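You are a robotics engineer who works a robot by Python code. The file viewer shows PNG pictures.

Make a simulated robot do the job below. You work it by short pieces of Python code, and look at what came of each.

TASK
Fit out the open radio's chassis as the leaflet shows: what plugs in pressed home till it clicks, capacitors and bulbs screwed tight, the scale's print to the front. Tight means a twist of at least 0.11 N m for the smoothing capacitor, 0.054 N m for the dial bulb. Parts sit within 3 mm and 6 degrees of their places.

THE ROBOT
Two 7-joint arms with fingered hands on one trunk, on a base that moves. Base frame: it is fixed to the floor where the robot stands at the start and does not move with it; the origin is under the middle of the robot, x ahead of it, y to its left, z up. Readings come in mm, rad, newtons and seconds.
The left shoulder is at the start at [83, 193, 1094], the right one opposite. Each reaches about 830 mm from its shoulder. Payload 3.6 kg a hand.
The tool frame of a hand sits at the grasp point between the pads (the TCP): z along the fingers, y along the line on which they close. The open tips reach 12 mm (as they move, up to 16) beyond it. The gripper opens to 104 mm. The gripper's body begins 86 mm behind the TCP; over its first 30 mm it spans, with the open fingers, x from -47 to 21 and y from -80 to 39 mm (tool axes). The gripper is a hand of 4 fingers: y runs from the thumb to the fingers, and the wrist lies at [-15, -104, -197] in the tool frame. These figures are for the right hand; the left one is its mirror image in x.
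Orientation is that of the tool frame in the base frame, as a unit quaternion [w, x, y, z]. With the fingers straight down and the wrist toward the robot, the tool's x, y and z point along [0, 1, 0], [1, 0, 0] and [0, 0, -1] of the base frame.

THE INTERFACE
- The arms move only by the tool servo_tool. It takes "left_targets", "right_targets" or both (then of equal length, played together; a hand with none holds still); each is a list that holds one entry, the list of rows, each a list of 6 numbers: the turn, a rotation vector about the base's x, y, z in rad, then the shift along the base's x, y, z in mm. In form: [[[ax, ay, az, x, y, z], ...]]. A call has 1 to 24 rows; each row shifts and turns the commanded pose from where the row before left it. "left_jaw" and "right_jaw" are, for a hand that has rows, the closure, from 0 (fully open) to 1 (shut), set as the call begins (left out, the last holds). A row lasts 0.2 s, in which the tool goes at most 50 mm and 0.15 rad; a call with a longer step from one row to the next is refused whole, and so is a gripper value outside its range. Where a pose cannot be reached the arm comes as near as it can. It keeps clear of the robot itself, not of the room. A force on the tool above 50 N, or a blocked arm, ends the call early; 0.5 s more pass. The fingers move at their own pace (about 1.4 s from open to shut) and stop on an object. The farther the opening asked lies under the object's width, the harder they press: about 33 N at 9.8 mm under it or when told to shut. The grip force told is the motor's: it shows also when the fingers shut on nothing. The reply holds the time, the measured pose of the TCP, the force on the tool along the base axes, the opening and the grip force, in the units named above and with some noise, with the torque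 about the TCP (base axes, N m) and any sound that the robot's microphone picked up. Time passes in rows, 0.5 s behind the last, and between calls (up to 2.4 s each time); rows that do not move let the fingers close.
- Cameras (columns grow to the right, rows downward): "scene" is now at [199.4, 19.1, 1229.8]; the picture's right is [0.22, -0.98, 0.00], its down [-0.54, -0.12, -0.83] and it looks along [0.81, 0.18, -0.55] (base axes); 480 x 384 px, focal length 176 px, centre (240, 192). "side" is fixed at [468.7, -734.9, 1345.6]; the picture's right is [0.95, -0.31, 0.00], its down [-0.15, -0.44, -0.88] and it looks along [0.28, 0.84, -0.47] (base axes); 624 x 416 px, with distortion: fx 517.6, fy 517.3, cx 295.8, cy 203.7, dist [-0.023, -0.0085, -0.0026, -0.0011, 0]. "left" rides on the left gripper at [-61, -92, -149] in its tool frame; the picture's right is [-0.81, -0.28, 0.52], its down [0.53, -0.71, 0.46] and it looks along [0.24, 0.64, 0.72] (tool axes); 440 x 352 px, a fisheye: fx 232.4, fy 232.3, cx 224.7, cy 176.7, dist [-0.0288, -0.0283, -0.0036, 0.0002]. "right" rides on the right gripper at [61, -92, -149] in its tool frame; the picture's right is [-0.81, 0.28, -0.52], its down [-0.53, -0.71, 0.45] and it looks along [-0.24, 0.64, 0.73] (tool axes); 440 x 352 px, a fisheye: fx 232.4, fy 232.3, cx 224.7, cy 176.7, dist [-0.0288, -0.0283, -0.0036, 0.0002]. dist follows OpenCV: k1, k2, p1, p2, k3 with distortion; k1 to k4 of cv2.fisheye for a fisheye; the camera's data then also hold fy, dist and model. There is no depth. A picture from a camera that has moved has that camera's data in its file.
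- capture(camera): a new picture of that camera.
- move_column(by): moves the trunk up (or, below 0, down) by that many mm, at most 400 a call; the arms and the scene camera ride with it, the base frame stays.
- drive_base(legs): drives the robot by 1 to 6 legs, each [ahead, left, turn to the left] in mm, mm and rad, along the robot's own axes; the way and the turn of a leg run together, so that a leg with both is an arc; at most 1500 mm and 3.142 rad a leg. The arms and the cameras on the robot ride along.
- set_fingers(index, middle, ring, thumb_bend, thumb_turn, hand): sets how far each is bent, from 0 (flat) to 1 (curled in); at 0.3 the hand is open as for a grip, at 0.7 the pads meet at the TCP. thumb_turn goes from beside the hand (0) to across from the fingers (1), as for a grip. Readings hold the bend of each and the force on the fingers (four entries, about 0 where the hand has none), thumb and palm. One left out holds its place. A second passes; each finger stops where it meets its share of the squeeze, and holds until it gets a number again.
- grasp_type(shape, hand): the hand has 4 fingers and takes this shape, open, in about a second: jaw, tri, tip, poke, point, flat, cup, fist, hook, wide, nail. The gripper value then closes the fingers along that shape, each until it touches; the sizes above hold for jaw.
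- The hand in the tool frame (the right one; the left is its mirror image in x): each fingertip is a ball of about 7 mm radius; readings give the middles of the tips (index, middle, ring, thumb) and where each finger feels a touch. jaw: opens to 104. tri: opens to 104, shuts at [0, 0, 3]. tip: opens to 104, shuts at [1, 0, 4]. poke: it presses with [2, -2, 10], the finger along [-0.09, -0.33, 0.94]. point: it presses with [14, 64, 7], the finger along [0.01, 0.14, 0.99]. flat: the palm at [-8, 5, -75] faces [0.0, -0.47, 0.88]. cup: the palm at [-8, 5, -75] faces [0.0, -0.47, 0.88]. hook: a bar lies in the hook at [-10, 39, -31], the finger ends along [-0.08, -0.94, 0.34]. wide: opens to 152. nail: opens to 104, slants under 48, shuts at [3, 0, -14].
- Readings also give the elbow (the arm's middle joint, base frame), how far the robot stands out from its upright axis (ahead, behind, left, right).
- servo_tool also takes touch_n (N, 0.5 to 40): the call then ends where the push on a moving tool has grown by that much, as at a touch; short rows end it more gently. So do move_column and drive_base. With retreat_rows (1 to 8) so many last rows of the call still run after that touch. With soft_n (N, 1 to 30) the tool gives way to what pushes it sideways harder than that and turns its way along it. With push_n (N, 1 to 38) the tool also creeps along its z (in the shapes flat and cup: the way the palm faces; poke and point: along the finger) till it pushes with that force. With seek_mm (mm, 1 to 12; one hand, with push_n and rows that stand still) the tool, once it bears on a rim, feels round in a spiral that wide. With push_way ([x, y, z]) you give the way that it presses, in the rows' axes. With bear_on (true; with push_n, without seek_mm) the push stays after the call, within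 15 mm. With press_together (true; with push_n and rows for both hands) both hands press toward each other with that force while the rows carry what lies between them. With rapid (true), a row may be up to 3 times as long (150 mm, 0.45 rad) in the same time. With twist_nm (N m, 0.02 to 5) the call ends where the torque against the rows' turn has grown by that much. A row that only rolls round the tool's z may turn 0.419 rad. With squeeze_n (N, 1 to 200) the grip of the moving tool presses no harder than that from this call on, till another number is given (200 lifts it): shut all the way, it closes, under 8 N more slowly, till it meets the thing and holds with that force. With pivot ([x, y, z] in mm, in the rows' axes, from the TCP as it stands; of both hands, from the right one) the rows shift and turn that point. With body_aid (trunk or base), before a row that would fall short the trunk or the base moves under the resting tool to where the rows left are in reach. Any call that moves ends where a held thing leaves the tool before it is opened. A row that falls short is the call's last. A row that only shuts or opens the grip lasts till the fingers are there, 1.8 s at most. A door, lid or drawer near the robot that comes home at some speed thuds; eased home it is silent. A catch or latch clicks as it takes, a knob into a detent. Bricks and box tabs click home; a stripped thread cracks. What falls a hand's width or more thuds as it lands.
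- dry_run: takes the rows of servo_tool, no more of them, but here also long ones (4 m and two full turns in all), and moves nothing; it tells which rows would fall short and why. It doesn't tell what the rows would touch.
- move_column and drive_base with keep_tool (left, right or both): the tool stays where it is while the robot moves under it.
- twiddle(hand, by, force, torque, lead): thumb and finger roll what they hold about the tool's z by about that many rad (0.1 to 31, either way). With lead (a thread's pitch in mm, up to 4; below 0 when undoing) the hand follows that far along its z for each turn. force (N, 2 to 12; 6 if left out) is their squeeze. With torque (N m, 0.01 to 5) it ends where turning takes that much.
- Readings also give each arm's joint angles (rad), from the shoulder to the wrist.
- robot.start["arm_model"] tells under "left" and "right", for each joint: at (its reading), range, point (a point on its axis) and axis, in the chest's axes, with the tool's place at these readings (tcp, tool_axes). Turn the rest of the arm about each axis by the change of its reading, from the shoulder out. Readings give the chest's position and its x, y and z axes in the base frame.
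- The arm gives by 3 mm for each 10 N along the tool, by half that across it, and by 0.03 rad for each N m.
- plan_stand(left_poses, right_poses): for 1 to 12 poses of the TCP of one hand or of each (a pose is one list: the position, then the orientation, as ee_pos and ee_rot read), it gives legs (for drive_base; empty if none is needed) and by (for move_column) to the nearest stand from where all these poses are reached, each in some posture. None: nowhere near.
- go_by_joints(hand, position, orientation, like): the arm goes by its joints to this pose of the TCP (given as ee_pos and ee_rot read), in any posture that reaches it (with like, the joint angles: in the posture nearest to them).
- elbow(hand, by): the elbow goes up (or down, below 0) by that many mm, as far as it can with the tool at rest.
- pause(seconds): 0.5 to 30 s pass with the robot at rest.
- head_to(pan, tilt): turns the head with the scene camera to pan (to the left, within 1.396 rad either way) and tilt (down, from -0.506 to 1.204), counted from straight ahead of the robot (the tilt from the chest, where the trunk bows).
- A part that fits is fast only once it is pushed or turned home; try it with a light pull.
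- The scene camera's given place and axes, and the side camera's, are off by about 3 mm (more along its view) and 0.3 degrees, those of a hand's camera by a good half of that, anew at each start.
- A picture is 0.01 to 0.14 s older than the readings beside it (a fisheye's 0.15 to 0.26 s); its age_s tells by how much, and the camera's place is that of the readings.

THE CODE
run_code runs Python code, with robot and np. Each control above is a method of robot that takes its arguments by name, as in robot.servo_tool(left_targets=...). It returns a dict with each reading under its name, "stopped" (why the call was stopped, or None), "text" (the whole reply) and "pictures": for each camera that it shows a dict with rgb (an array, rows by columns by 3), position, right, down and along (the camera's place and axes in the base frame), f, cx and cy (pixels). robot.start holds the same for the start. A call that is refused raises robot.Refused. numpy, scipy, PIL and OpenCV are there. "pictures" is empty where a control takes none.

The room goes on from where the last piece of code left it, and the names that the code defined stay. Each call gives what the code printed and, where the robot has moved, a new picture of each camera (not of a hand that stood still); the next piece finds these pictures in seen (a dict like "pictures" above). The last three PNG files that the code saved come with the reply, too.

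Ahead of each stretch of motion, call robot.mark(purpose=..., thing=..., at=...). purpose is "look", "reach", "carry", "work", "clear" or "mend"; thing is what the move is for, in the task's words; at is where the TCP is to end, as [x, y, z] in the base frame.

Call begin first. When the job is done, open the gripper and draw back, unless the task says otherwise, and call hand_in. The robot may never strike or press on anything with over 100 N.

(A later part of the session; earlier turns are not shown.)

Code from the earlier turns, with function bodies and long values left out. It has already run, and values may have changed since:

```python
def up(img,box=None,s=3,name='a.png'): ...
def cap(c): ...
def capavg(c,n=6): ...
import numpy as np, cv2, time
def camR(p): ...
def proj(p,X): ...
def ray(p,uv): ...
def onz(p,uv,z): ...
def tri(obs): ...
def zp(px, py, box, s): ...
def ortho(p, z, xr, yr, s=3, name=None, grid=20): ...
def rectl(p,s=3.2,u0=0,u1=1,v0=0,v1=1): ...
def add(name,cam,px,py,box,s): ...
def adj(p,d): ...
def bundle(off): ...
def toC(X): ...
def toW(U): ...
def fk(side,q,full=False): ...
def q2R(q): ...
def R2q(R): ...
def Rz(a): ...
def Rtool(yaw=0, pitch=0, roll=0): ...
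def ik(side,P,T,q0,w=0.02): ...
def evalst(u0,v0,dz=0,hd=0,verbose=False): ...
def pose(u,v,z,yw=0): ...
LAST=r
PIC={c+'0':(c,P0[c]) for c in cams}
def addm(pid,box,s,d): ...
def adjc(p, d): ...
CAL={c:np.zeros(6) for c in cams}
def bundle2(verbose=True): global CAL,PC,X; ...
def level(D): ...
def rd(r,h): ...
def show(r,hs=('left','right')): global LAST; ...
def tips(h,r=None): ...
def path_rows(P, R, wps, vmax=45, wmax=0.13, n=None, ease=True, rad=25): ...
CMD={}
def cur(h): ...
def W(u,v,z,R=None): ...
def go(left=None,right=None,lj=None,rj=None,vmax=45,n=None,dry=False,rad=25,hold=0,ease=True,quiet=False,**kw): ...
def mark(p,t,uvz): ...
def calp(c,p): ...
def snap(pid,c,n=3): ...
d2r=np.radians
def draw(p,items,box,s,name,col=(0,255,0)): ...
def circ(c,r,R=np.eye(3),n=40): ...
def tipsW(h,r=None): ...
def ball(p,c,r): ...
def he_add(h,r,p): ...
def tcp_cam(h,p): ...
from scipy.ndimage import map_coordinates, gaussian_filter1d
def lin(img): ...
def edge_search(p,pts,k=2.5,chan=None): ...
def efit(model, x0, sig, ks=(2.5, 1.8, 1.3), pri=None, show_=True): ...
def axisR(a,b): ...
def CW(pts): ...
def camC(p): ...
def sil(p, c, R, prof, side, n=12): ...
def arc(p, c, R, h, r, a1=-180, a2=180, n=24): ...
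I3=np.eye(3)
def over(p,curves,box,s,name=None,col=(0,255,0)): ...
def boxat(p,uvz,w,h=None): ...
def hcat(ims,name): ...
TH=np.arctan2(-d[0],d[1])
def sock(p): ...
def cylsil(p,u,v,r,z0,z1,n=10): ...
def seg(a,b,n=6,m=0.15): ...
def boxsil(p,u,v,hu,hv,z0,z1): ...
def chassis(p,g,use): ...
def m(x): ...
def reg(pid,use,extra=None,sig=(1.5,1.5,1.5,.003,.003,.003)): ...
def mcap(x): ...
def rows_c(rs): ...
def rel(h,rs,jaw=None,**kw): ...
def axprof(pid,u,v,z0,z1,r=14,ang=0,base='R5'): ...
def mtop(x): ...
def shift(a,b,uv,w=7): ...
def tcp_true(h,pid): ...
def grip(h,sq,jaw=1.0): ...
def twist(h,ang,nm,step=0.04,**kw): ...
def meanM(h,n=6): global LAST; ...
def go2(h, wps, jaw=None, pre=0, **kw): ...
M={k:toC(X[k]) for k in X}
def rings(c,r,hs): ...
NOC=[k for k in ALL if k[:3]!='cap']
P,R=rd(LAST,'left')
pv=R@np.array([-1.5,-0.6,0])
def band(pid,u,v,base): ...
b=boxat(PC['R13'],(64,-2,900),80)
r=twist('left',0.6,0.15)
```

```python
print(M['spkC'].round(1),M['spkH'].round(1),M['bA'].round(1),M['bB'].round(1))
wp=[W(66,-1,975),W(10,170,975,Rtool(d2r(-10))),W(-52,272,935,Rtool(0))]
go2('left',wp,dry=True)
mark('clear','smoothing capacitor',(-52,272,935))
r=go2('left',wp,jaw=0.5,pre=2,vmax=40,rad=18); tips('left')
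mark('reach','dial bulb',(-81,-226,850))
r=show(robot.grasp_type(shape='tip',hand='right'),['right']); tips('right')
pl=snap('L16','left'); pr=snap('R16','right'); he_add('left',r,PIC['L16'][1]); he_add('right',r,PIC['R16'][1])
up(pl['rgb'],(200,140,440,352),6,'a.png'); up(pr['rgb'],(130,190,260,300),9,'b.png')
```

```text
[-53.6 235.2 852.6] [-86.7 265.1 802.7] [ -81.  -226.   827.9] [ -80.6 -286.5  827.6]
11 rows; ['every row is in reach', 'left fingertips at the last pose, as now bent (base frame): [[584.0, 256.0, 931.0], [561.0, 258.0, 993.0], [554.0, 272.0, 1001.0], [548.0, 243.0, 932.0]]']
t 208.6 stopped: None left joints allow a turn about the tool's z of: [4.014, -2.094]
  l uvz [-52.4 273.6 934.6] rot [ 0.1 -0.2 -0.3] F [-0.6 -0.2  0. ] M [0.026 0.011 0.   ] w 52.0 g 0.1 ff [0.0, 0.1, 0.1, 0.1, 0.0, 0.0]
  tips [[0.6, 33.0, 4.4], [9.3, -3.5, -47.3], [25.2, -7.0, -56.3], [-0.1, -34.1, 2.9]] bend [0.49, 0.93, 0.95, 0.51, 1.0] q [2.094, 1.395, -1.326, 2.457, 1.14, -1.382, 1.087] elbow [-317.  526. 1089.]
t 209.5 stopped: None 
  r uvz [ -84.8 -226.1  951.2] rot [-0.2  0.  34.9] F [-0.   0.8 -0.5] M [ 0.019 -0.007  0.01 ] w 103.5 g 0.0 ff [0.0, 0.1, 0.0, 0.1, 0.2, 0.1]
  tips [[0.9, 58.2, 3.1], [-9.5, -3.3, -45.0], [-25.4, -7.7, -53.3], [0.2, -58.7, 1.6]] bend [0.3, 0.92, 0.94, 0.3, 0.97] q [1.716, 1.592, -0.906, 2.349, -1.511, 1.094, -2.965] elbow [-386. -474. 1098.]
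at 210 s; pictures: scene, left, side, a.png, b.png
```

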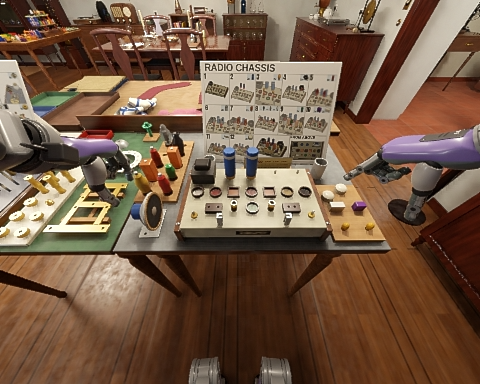

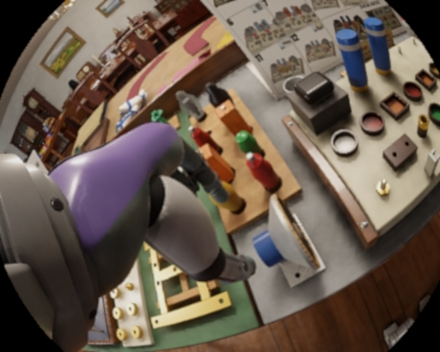

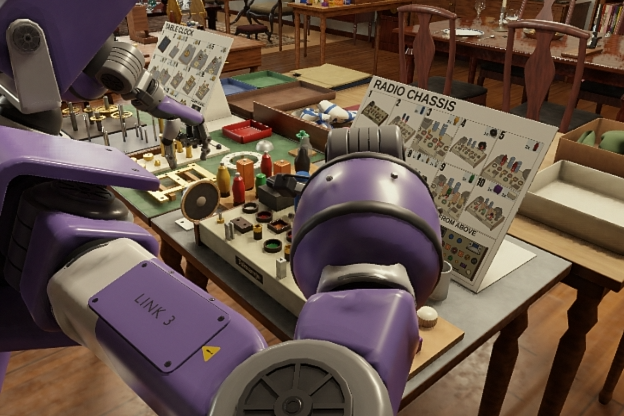

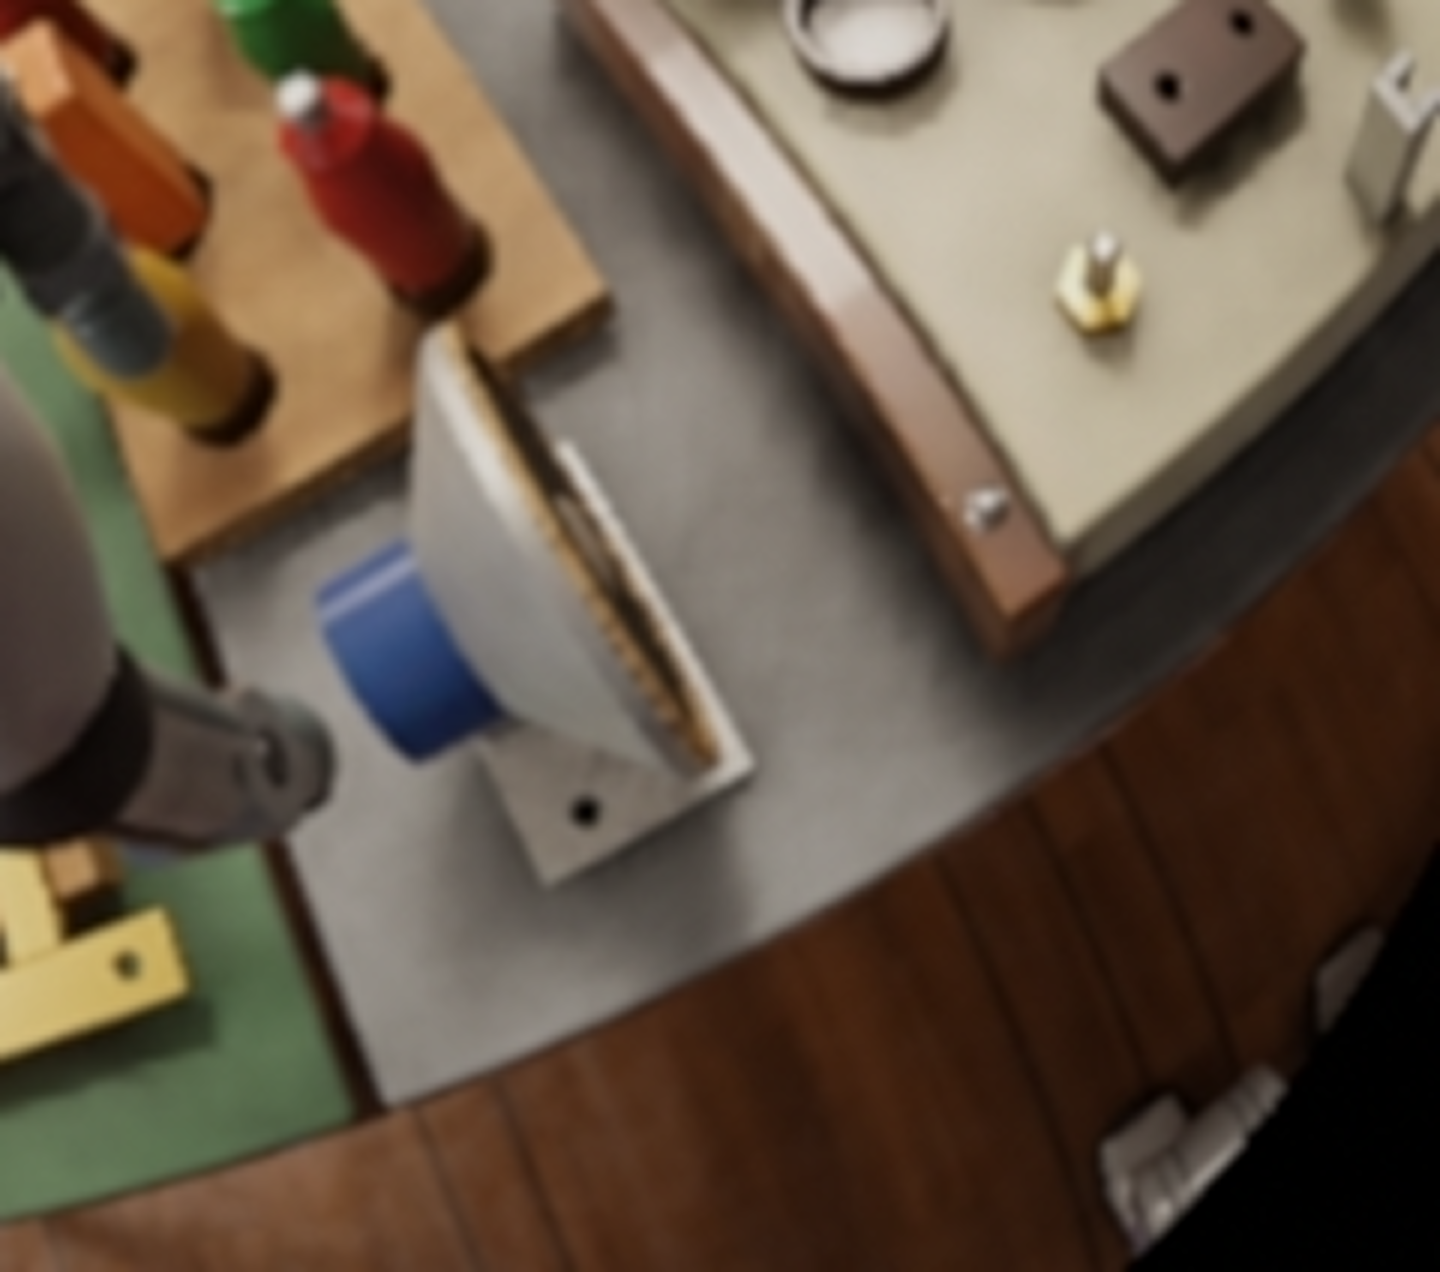

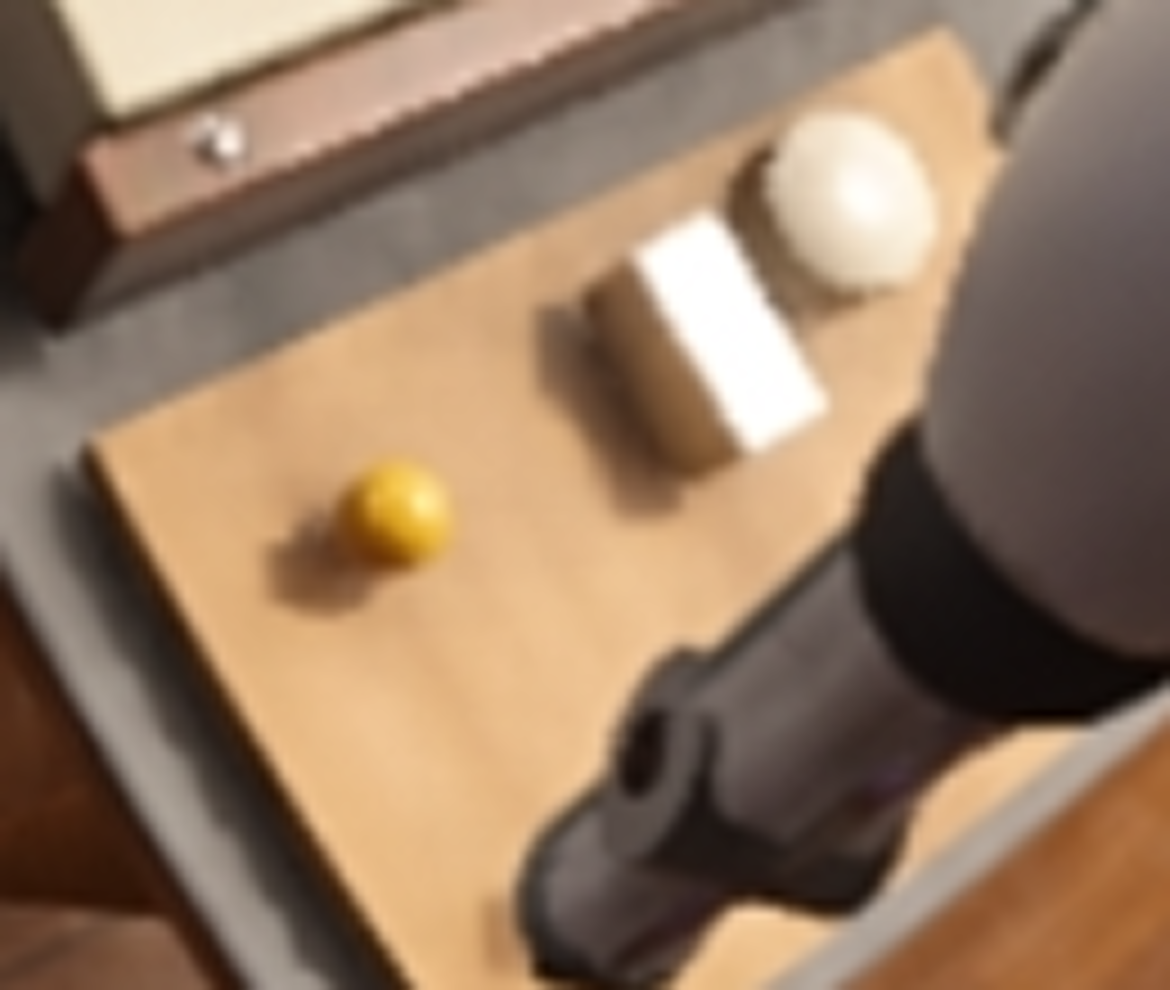

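```python
pr=reg('R16',NOC); print(tcp_true('right','R16'),toC(rd(LAST,'right')[0]))
def hgrid(p,u,v,zs,rs):
    e=camC(p)-[u,v,0]; t=np.array([-e[1],e[0],0]); t/=np.linalg.norm(t)
    return [CW([np.array([u,v,z])+t*r for r in (rs[0],rs[-1])]) for z in zs]+[CW([np.array([u,v,z])+t*r for z in (zs[0],zs[-1])]) for r in rs]
def vplane(p,u,v,z0,z1,w,s=12,ang=None,grid=5):
    e=camC(p)-[u,v,0]; t=np.array([-e[1],e[0],0]); t/=np.linalg.norm(t)
    if ang is not None: t=np.array([np.cos(ang),np.sin(ang),0])
    A,Z=np.meshgrid(np.arange(-w,w,1/s),np.arange(z1,z0,-1/s))
    uv=proj(p,CW(np.array([u,v,0])+A.reshape(-1,1)*t+Z.reshape(-1,1)*[0,0,1])).astype(np.float32)
    o=cv2.remap(p['rgb'],uv[:,0].reshape(A.shape),uv[:,1].reshape(A.shape),cv2.INTER_CUBIC); o2=o.copy()
    for a in np.arange(-(w//grid)*grid,w,grid): c=int((a+w)*s); cv2.line(o2,(c,0),(c,o.shape[0]),(0,255,255) if a else (255,0,0),1)
    for z in np.arange(np.ceil(z0/grid)*grid,z1,grid): r=int((z1-z)*s); cv2.line(o2,(0,r),(o.shape[1],r),(0,255,255),1)
    o=cv2.addWeighted(o,.7,o2,.3,0)
    for z in np.arange(np.ceil(z0/10)*10,z1,10): cv2.putText(o,'%d'%z,(2,int((z1-z)*s)-2),0,.45,(0,255,255),1)
    return o
hcat([vplane(PC[k],*M[b][:2],800,845,15,12) for k,b in (('side0','bA'),('side0','bB'),('scene1','bA'),('left0','bA'))],'a.png')
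hcat([vplane(PC[k],*M[b][:2],845,890,15,12) for k,b in (('side0','b1'),('side0','b2'),('R16','b2'),('L16','b1'))],'b.png')
```

```text
reg R16 [-2.02  1.92  0.28 -0.02  0.04 -0.3 ]
(array([ -85.128, -226.616,  948.979]), array([ 0.09 ,  0.151, 34.722])) [ -84.848 -226.132  951.2  ]
at 210 s; pictures: a.png, b.png
```

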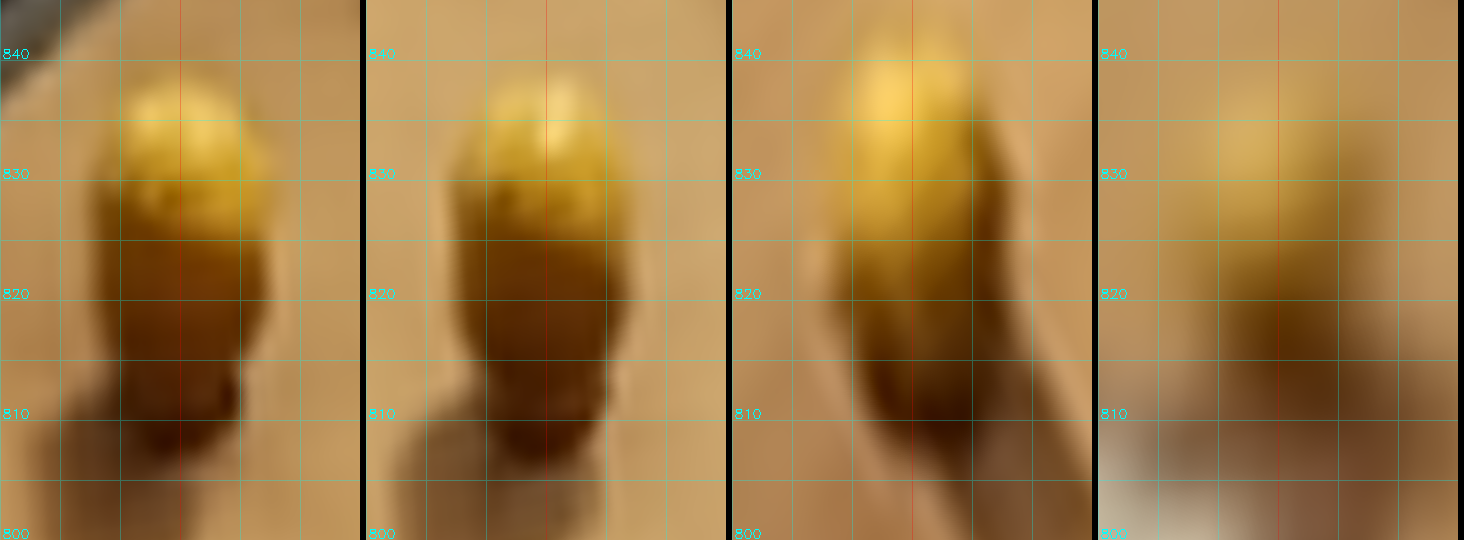

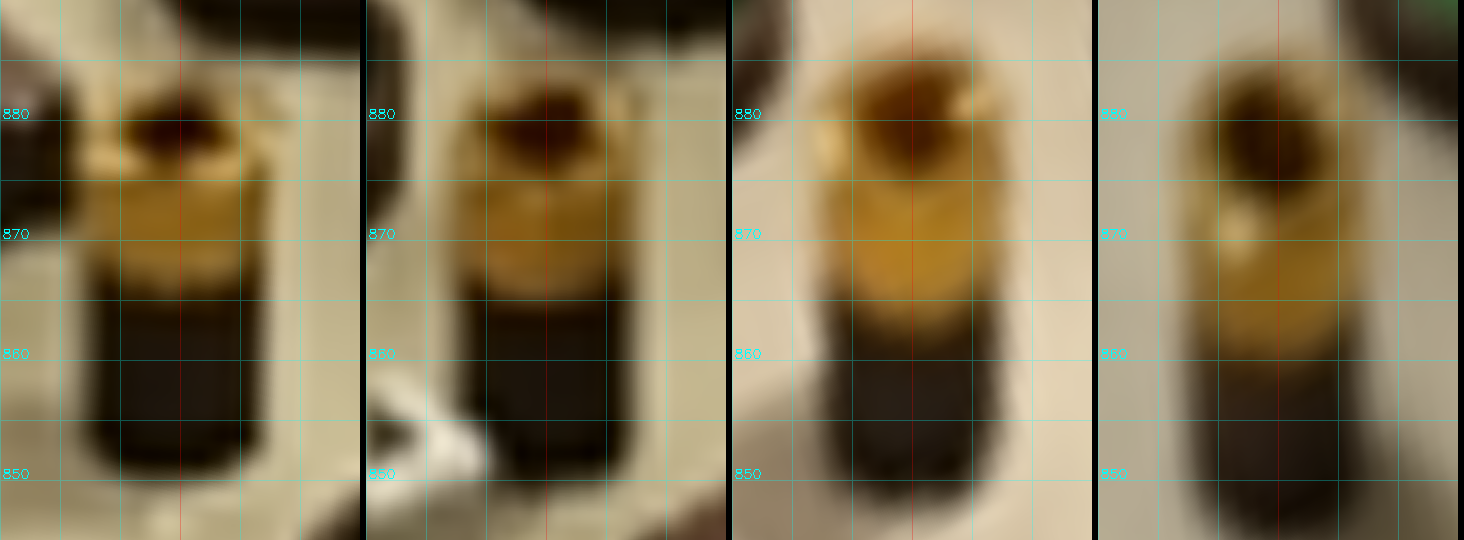

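```python
CMD['right']=(toW([-85.0,-226.4,950]),Rtool(d2r(34.9)))
mark('reach','dial bulb',(-81,-226,852))
r=go2('right',W(-81,-226,852,Rtool(d2r(28))),jaw=0.72,vmax=30,hold=2); tips('right')
pr=snap('R17','right'); he_add('right',r,PIC['R17'][1])
pr=reg('R17',['vB','vY','if2','vG','vR2']); print(tcp_true('right','R17'))
BULB=[(-20,4.5),(-11,4.5),(-9,5.5),(-5,7.5),(4,7.5),(8,5.5),(10.5,2)]
def body(p,c,R,prof): return [(p,arc(p,np.array(c,float),R,h,r)) for h,r in prof]
T=tipsW('right'); p0=adjc(PIC['R17'][1],CAL['right'])
hcat([over(pr,body(pr,(-81,-226,826),I3,BULB[3:6]),boxat(pr,(-81,-226,840),80),9),draw(p0,[(ball(p0,T[i],7),(255,0,0)) for i in (0,3)]+[c for q,c in body(p0,(-81,-226,826),I3,BULB[3:6])],boxat(pr,(-81,-226,840),80),9,None)],'a.png')
```

```text
t 211.4 stopped: None right joints allow a turn about the tool's z of: [0.349, 0.0]
  r uvz [ -80.3 -226.4  852.4] rot [-0.1 -0.1 27.9] F [0.3 0.8 0.6] M [-0.026 -0.011 -0.01 ] w 28.2 g 0.1 ff [0.0, 0.1, 0.0, 0.1, 0.0, 0.0]
  tips [[1.5, 15.5, 2.3], [-8.2, -4.2, -49.3], [-24.8, -6.8, -55.9], [0.2, -17.2, 1.3]] bend [0.65, 0.94, 0.96, 0.6, 1.0] q [1.494, 1.593, -1.082, 2.393, -1.941, 0.843, -2.712] elbow [-384. -474. 1087.]
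reg R17 [-0.18  0.92  0.99  0.11  0.37 -0.09]
(array([ -80.648, -226.274,  850.769]), array([ 0.159,  0.375, 27.953]))
at 211 s; pictures: scene, right, side, a.png
```

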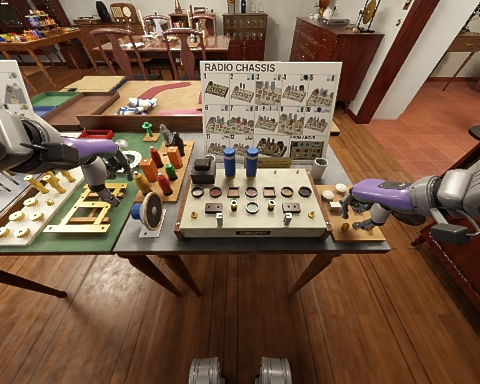

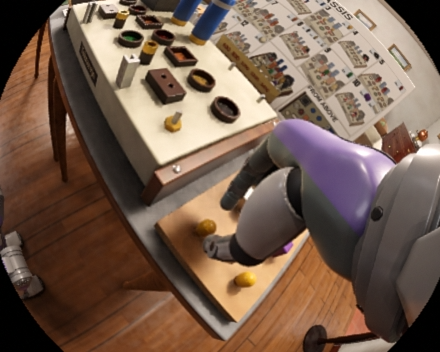

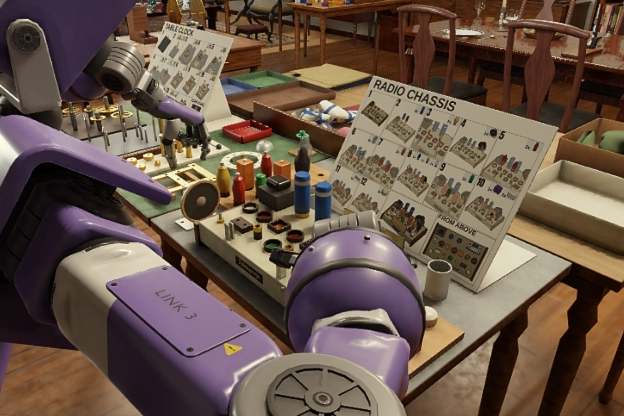

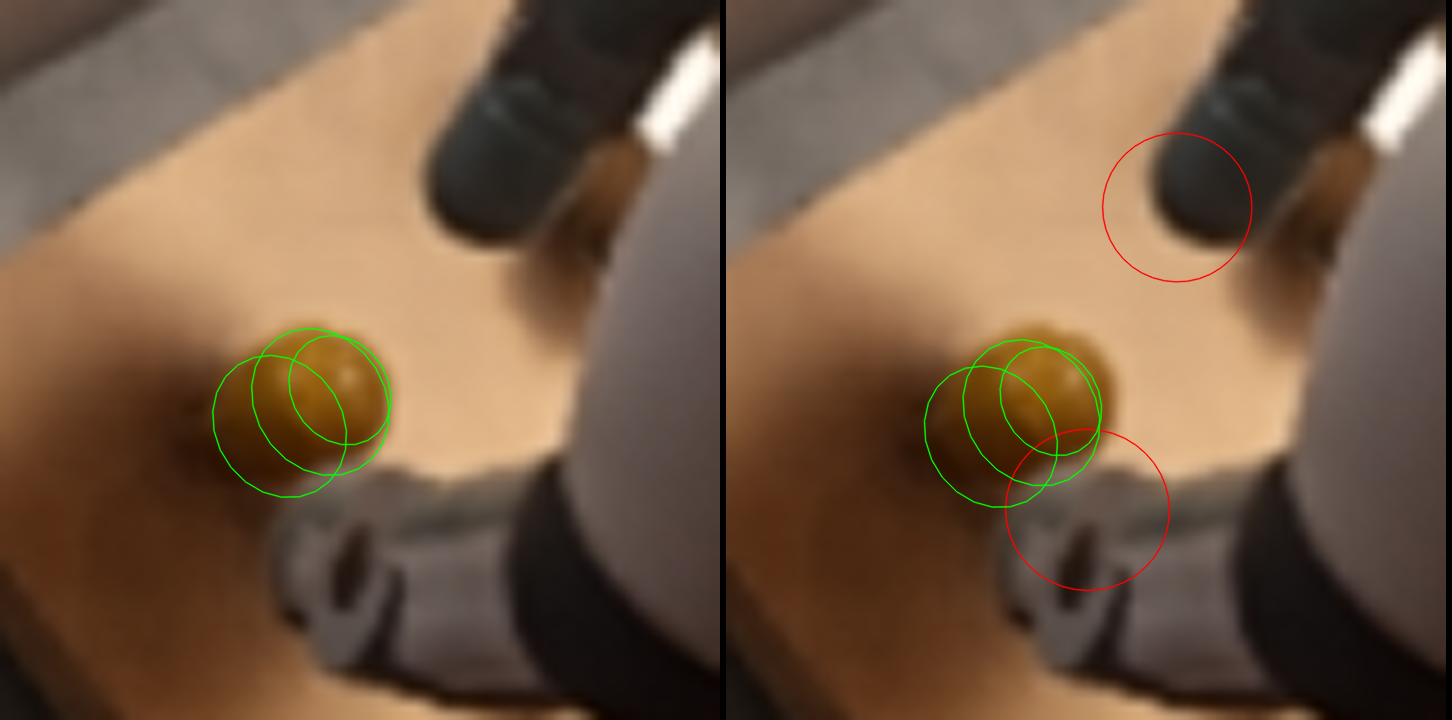

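```python
mark('reach','dial bulb',(-81,-226,830))
r=rel('right',[(0,0,-7),(-.3,0,-10),(0,0,-5)]); tips('right')
r=grip('right',9)
pr=snap('R18','right'); he_add('right',r,PIC['R18'][1])
pr=reg('R18',['vB','vY','if2','vG','vR2']); print(tcp_true('right','R18'))
T=tipsW('right'); p0=adjc(PIC['R18'][1],CAL['right'])
hcat([over(pr,body(pr,(-81,-226,826),I3,BULB[3:6]),boxat(pr,(-81,-226,830),60),12),draw(p0,[(ball(p0,T[i],7),(255,0,0)) for i in (0,3)],boxat(pr,(-81,-226,830),60),12,None)],'a.png')
def ikrange(h,u,v,z,yaws):
    cp=np.array(LAST['chest position']); cR=np.array(LAST['chest axes']).T; q=np.array(LAST[h+'_joint angles'])
    for yw in yaws:
        q,e,m=ik(h,cR.T@(toW([u,v,z])-cp),cR.T@Rtool(np.radians(yw)),q); print(h,(u,v,z),yw,'err %.1f'%e,q.round(2))
ikrange('right',-50,44,900,[45,30,15,0,-15,-30]); ikrange('right',-50,-44,900,[45,30,15,0,-15,-30])
```

```text
t 212.5 stopped: None right joints allow a turn about the tool's z of: [0.524, -0.175]
  r uvz [ -80.6 -227.4  831. ] rot [-0.1 -0.1 27.9] F [0.  0.1 0.1] M [-0.024  0.02   0.03 ] w 29.5 g 0.1 ff [0.1, 0.1, 0.0, 0.0, 0.0, 0.0]
  tips [[0.4, 21.1, 4.2], [-8.3, -2.9, -46.7], [-25.0, -6.7, -54.9], [0.3, -23.6, 2.6]] bend [0.59, 0.93, 0.95, 0.59, 1.0] q [1.447, 1.578, -1.119, 2.379, -2.026, 0.794, -2.683] elbow [-382. -477. 1084.]
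t 214.0 stopped: None right joints allow a turn about the tool's z of: [0.524, -0.175]
  r uvz [ -80.6 -227.5  831.2] rot [-0.1 -0.1 27.9] F [ 0.8 -0.5 -0.5] M [-0.002  0.022 -0.01 ] w 6.4 g 7.5 ff [7.3, 0.1, 0.0, 0.0, 6.8, 0.0]
  tips [[0.8, 11.2, 4.7], [-8.6, -3.8, -51.9], [-24.4, -6.6, -60.6], [-0.1, -11.8, 2.3]] bend [0.64, 0.96, 0.98, 0.66, 1.0] q [1.447, 1.578, -1.117, 2.379, -2.026, 0.794, -2.683] elbow [-382. -477. 1084.]
  touch [[2.2, 6.8, 5.2], None, None, [2.0, -5.7, 3.4]] meanF [-0.03  0.04  0.15]
reg R18 [ 0.28  0.6   0.58  0.22  0.36 -0.05]
(array([ -81.134, -226.342,  829.132]), array([ 0.027,  0.342, 27.814]))
right (-50, 44, 900) 45 err 0.0 [ 2.15  0.65 -1.54  2.23 -2.04  1.16 -2.25]
right (-50, 44, 900) 30 err 0.0 [ 2.23  0.58 -1.62  2.27 -2.14  1.29 -1.88]
right (-50, 44, 900) 15 err 0.0 [ 2.32  0.49 -1.71  2.27 -2.14  1.42 -1.54]
right (-50, 44, 900) 0 err 0.0 [ 2.42  0.37 -1.79  2.24 -2.07  1.52 -1.23]
right (-50, 44, 900) -15 err 0.0 [ 2.5   0.26 -1.85  2.17 -1.93  1.59 -0.96]
right (-50, 44, 900) -30 err 0.0 [ 2.55  0.15 -1.89  2.08 -1.78  1.64 -0.74]
right (-50, -44, 900) 45 err 0.0 [ 2.03  0.96 -1.4   2.32 -1.94  1.13 -2.51]
right (-50, -44, 900) 30 err 0.0 [ 2.13  0.92 -1.52  2.38 -2.09  1.24 -2.12]
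right (-50, -44, 900) 15 err 0.0 [ 2.24  0.83 -1.63  2.41 -2.16  1.38 -1.75]
right (-50, -44, 900) 0 err 0.0 [ 2.36  0.72 -1.75  2.41 -2.14  1.51 -1.41]
right (-50, -44, 900) -15 err 0.0 [ 2.46  0.59 -1.85  2.36 -2.04  1.6  -1.09]
right (-50, -44, 900) -30 err 0.0 [ 2.54  0.46 -1.92  2.29 -1.89  1.66 -0.82]
at 214 s; pictures: scene, right, side, a.png
```

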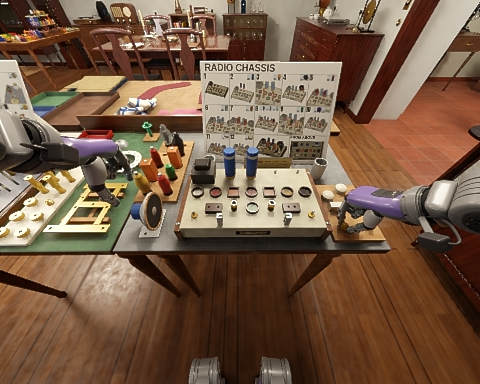

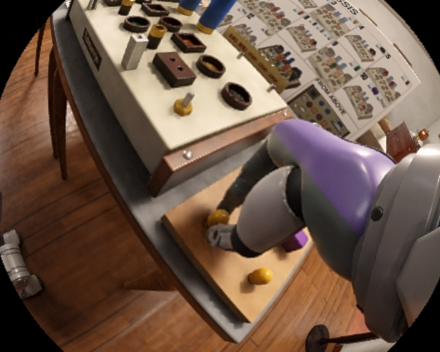

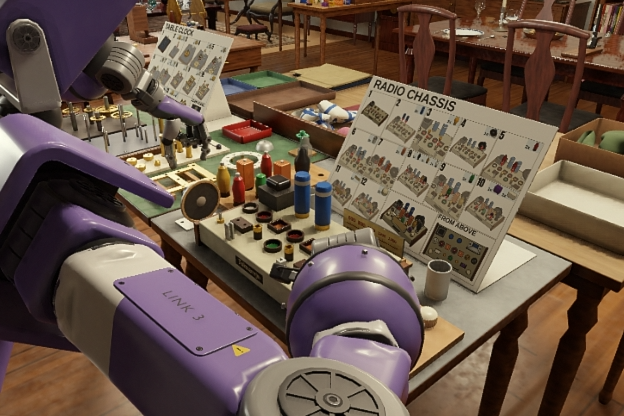

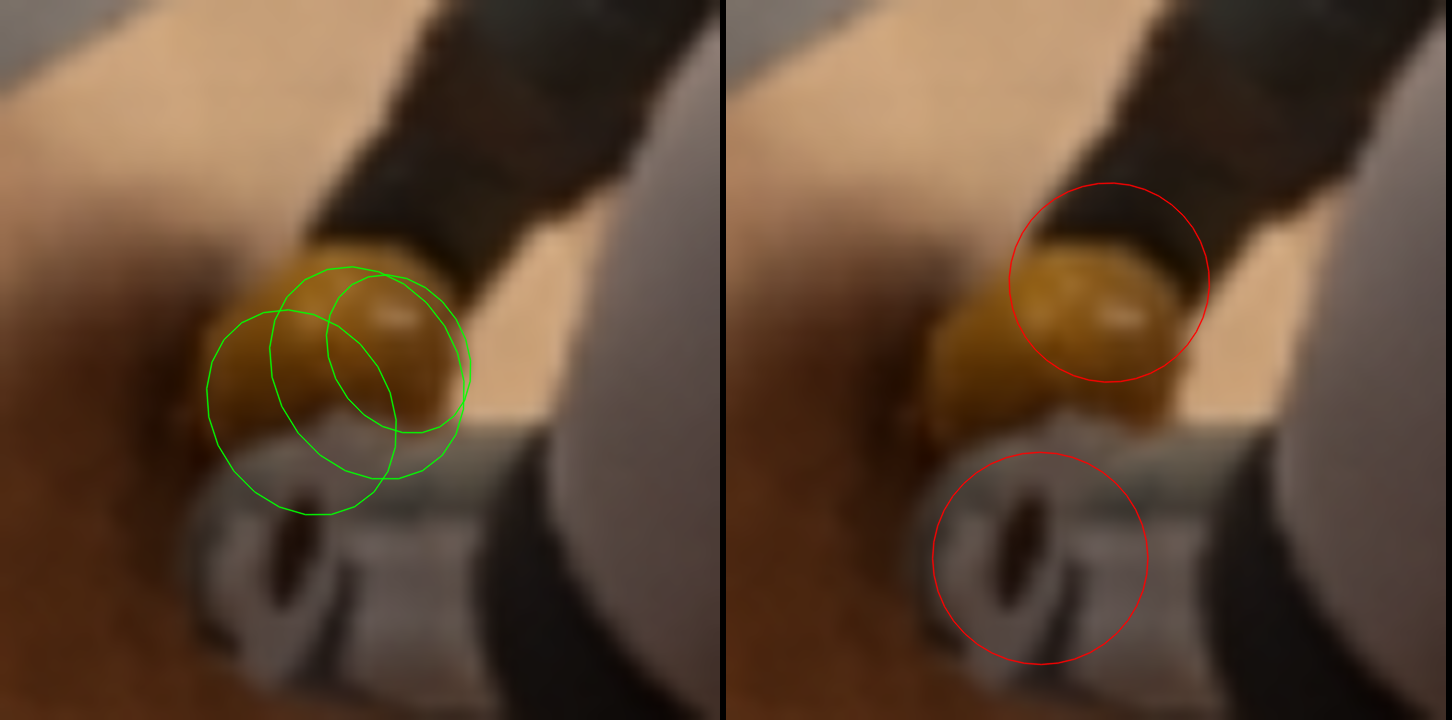

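```python
CMD['right']=(toW([-81,-226.4,830]),Rtool(d2r(27.9)))
mark('carry','dial bulb',(-49,42.2,914))
r=go2('right',[W(-81,-226.4,935),W(-49,42.2,940),W(-49,42.2,914)],vmax=36,rad=22); tips('right'); print(r['right_touch'])
pr=snap('R19','right'); he_add('right',r,PIC['R19'][1]); pl=snap('L19','left',5); ps=snap('S19','scene'); pd=snap('D19','side')
hcat([over(pr,[],boxat(pr,(-50,44,900),70),10),over(pl,[],boxat(pl,(-50,44,900),70),10)],'a.png')
hcat([over(ps,[],boxat(ps,(-50,44,900),44),16),over(pd,[],boxat(pd,(-50,44,900),70),10)],'b.png')
```

```text
t 217.1 stopped: None right joints allow a turn about the tool's z of: [5.585, -0.698]
  r uvz [-48.2  42.  914.1] rot [-0.1 -0.1 27.9] F [0.6 0.4 0.2] M [-0.007 -0.019 -0.03 ] w 6.5 g 9.0 ff [8.9, 0.0, 0.0, 0.0, 8.9, 0.0]
  tips [[1.0, 10.6, 4.1], [-8.5, -2.1, -58.1], [-24.1, -3.9, -66.6], [-0.1, -11.8, 2.3]] bend [0.66, 1.0, 1.0, 0.67, 1.0] q [1.864, 0.517, -1.203, 2.267, -2.222, 1.627, -2.056] elbow [-131. -292. 1019.]
[[2.3, 6.6, 4.3], None, None, [1.9, -7.4, 2.5]]
at 217 s; pictures: scene, right, side, a.png, b.png
```

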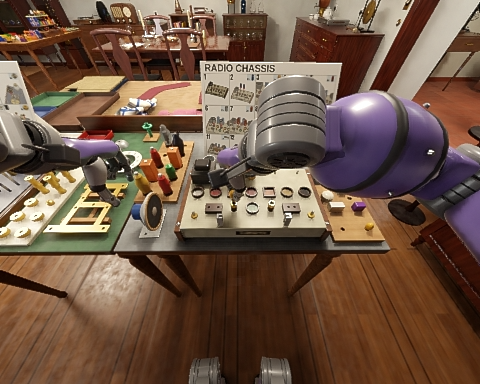

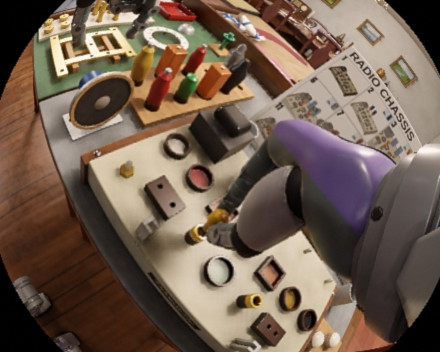

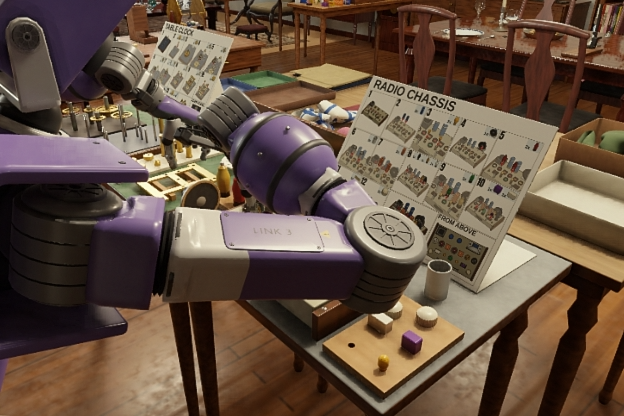

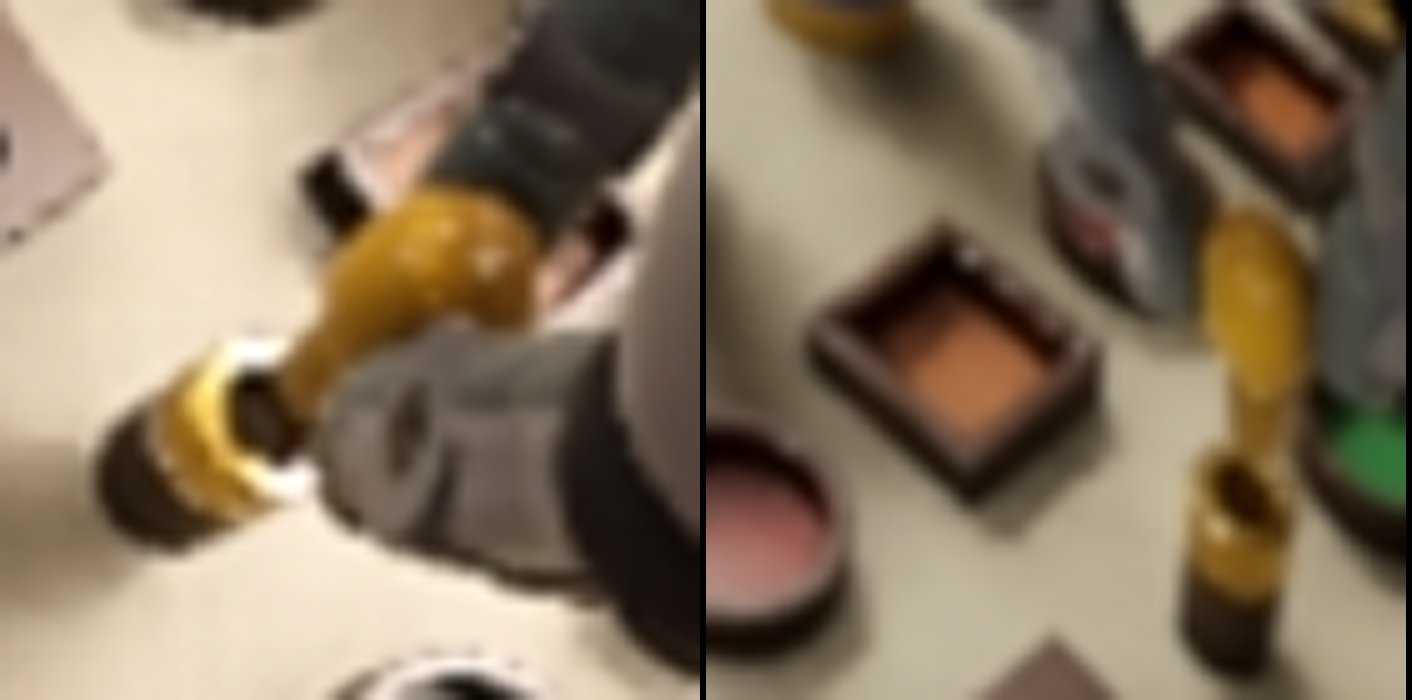

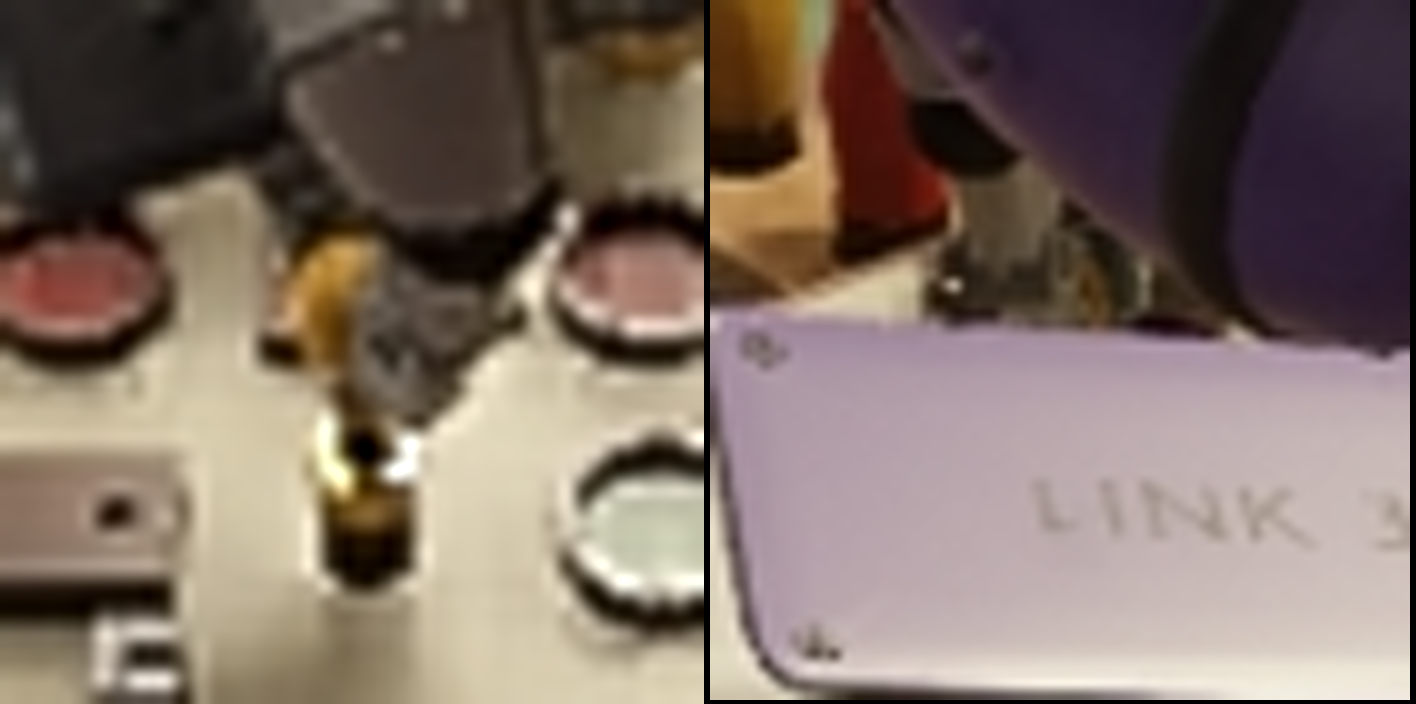

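```python
pr=reg('R19',['vW','vR1','vG','if2','vY','vB']); pl=reg('L19',['vW','vR1','if1','vR2'])
print(tcp_true('right','R19')); print(camC(pl),camC(pr))
hcat([vplane(p,-49.8,43.9,850,930,25,12) for p in (pl,pr)],'a.png')
```

```text
reg R19 [-0.9   0.37  0.66  0.11  0.05 -0.13]
reg L19 [ 0.6  -1.27 -0.41 -0.08 -0.01 -0.16]
(array([-49.11 ,  43.213, 913.402]), array([ 0.066, -0.076, 27.772]))
[-140.716  210.955 1083.17 ] [-159.431   54.217 1063.976]
at 217 s; pictures: a.png
```

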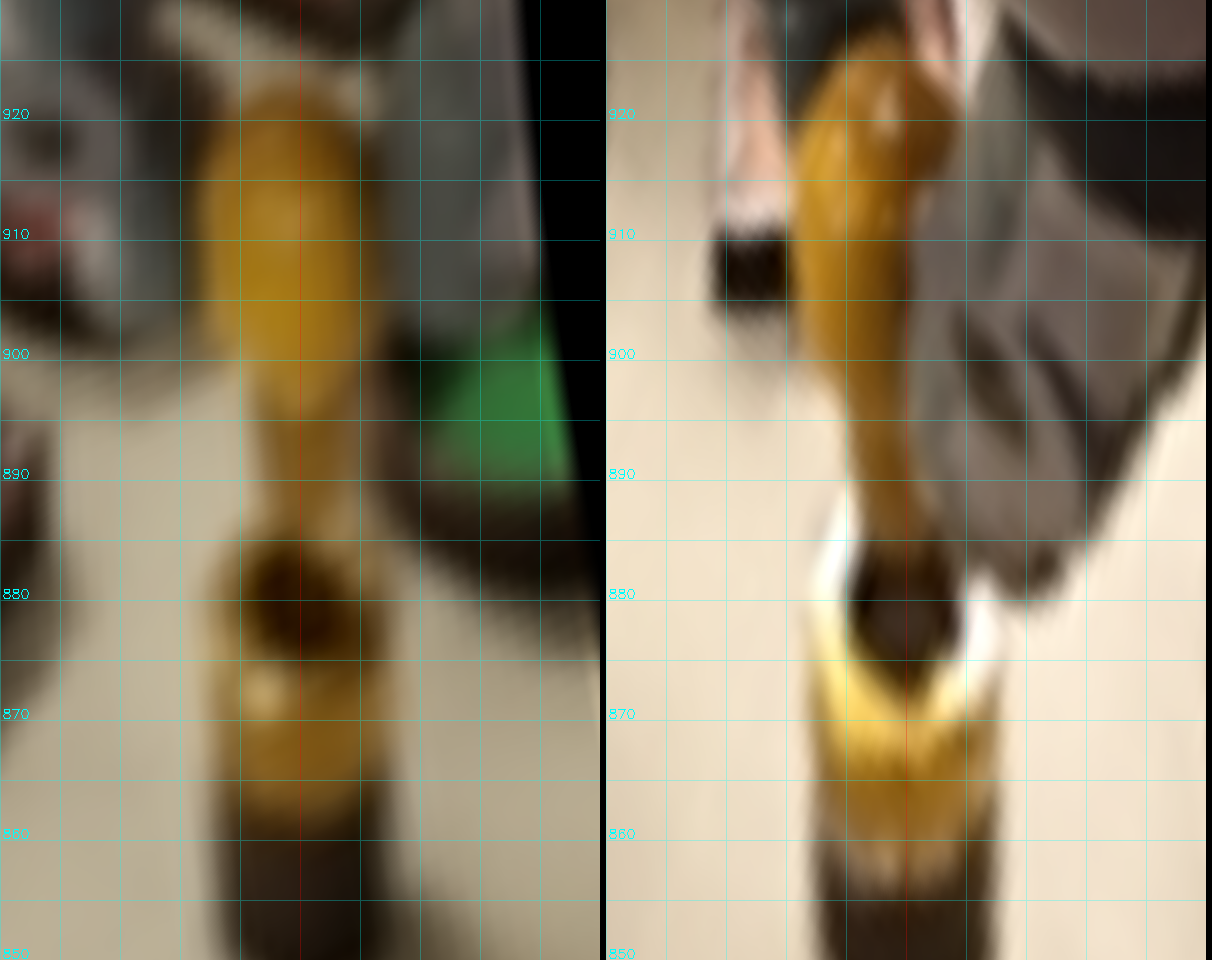

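```python
mark('carry','dial bulb',(-49.2,41.5,906))
pv=Rz(TH)@np.array([-0.9,0.2,-23.5])
r=rel('right',[(.04,-.005,0,.1,.2,-3.5),(.04,-.005,0,.1,.2,-3.5)],pivot=[float(a) for a in pv]); tips('right')
pr=snap('R20','right'); pl=snap('L20','left',5)
pr=reg('R20',['vW','vR1','vG','if2','vY','vB']); pl=reg('L20',['vW','vR1','if1','vR2'])
hcat([vplane(p,-49.8,43.9,850,930,25,12) for p in (pl,pr)],'a.png')
```

```text
t 217.9 stopped: None right joints allow a turn about the tool's z of: [5.585, -0.698]
  r uvz [-48.7  40.  907. ] rot [ 3.9 -1.6 28. ] F [-0.   0.2 -0.4] M [-0.032  0.002  0.02 ] w 6.5 g 9.0 ff [8.9, 0.1, 0.0, 0.1, 8.8, 0.0]
  tips [[1.0, 10.6, 4.1], [-8.5, -2.1, -58.1], [-24.1, -3.9, -66.6], [-0.1, -11.8, 2.3]] bend [0.66, 1.0, 1.0, 0.67, 1.0] q [1.806, 0.576, -1.189, 2.304, -2.265, 1.541, -2.051] elbow [-142. -309. 1007.]
reg R20 [-1.08 -0.32  1.48  0.52  0.06  0.12]
reg L20 [ 0.35 -2.08 -0.58 -0.09  0.01 -0.44]
at 218 s; pictures: scene, right, side, a.png
```

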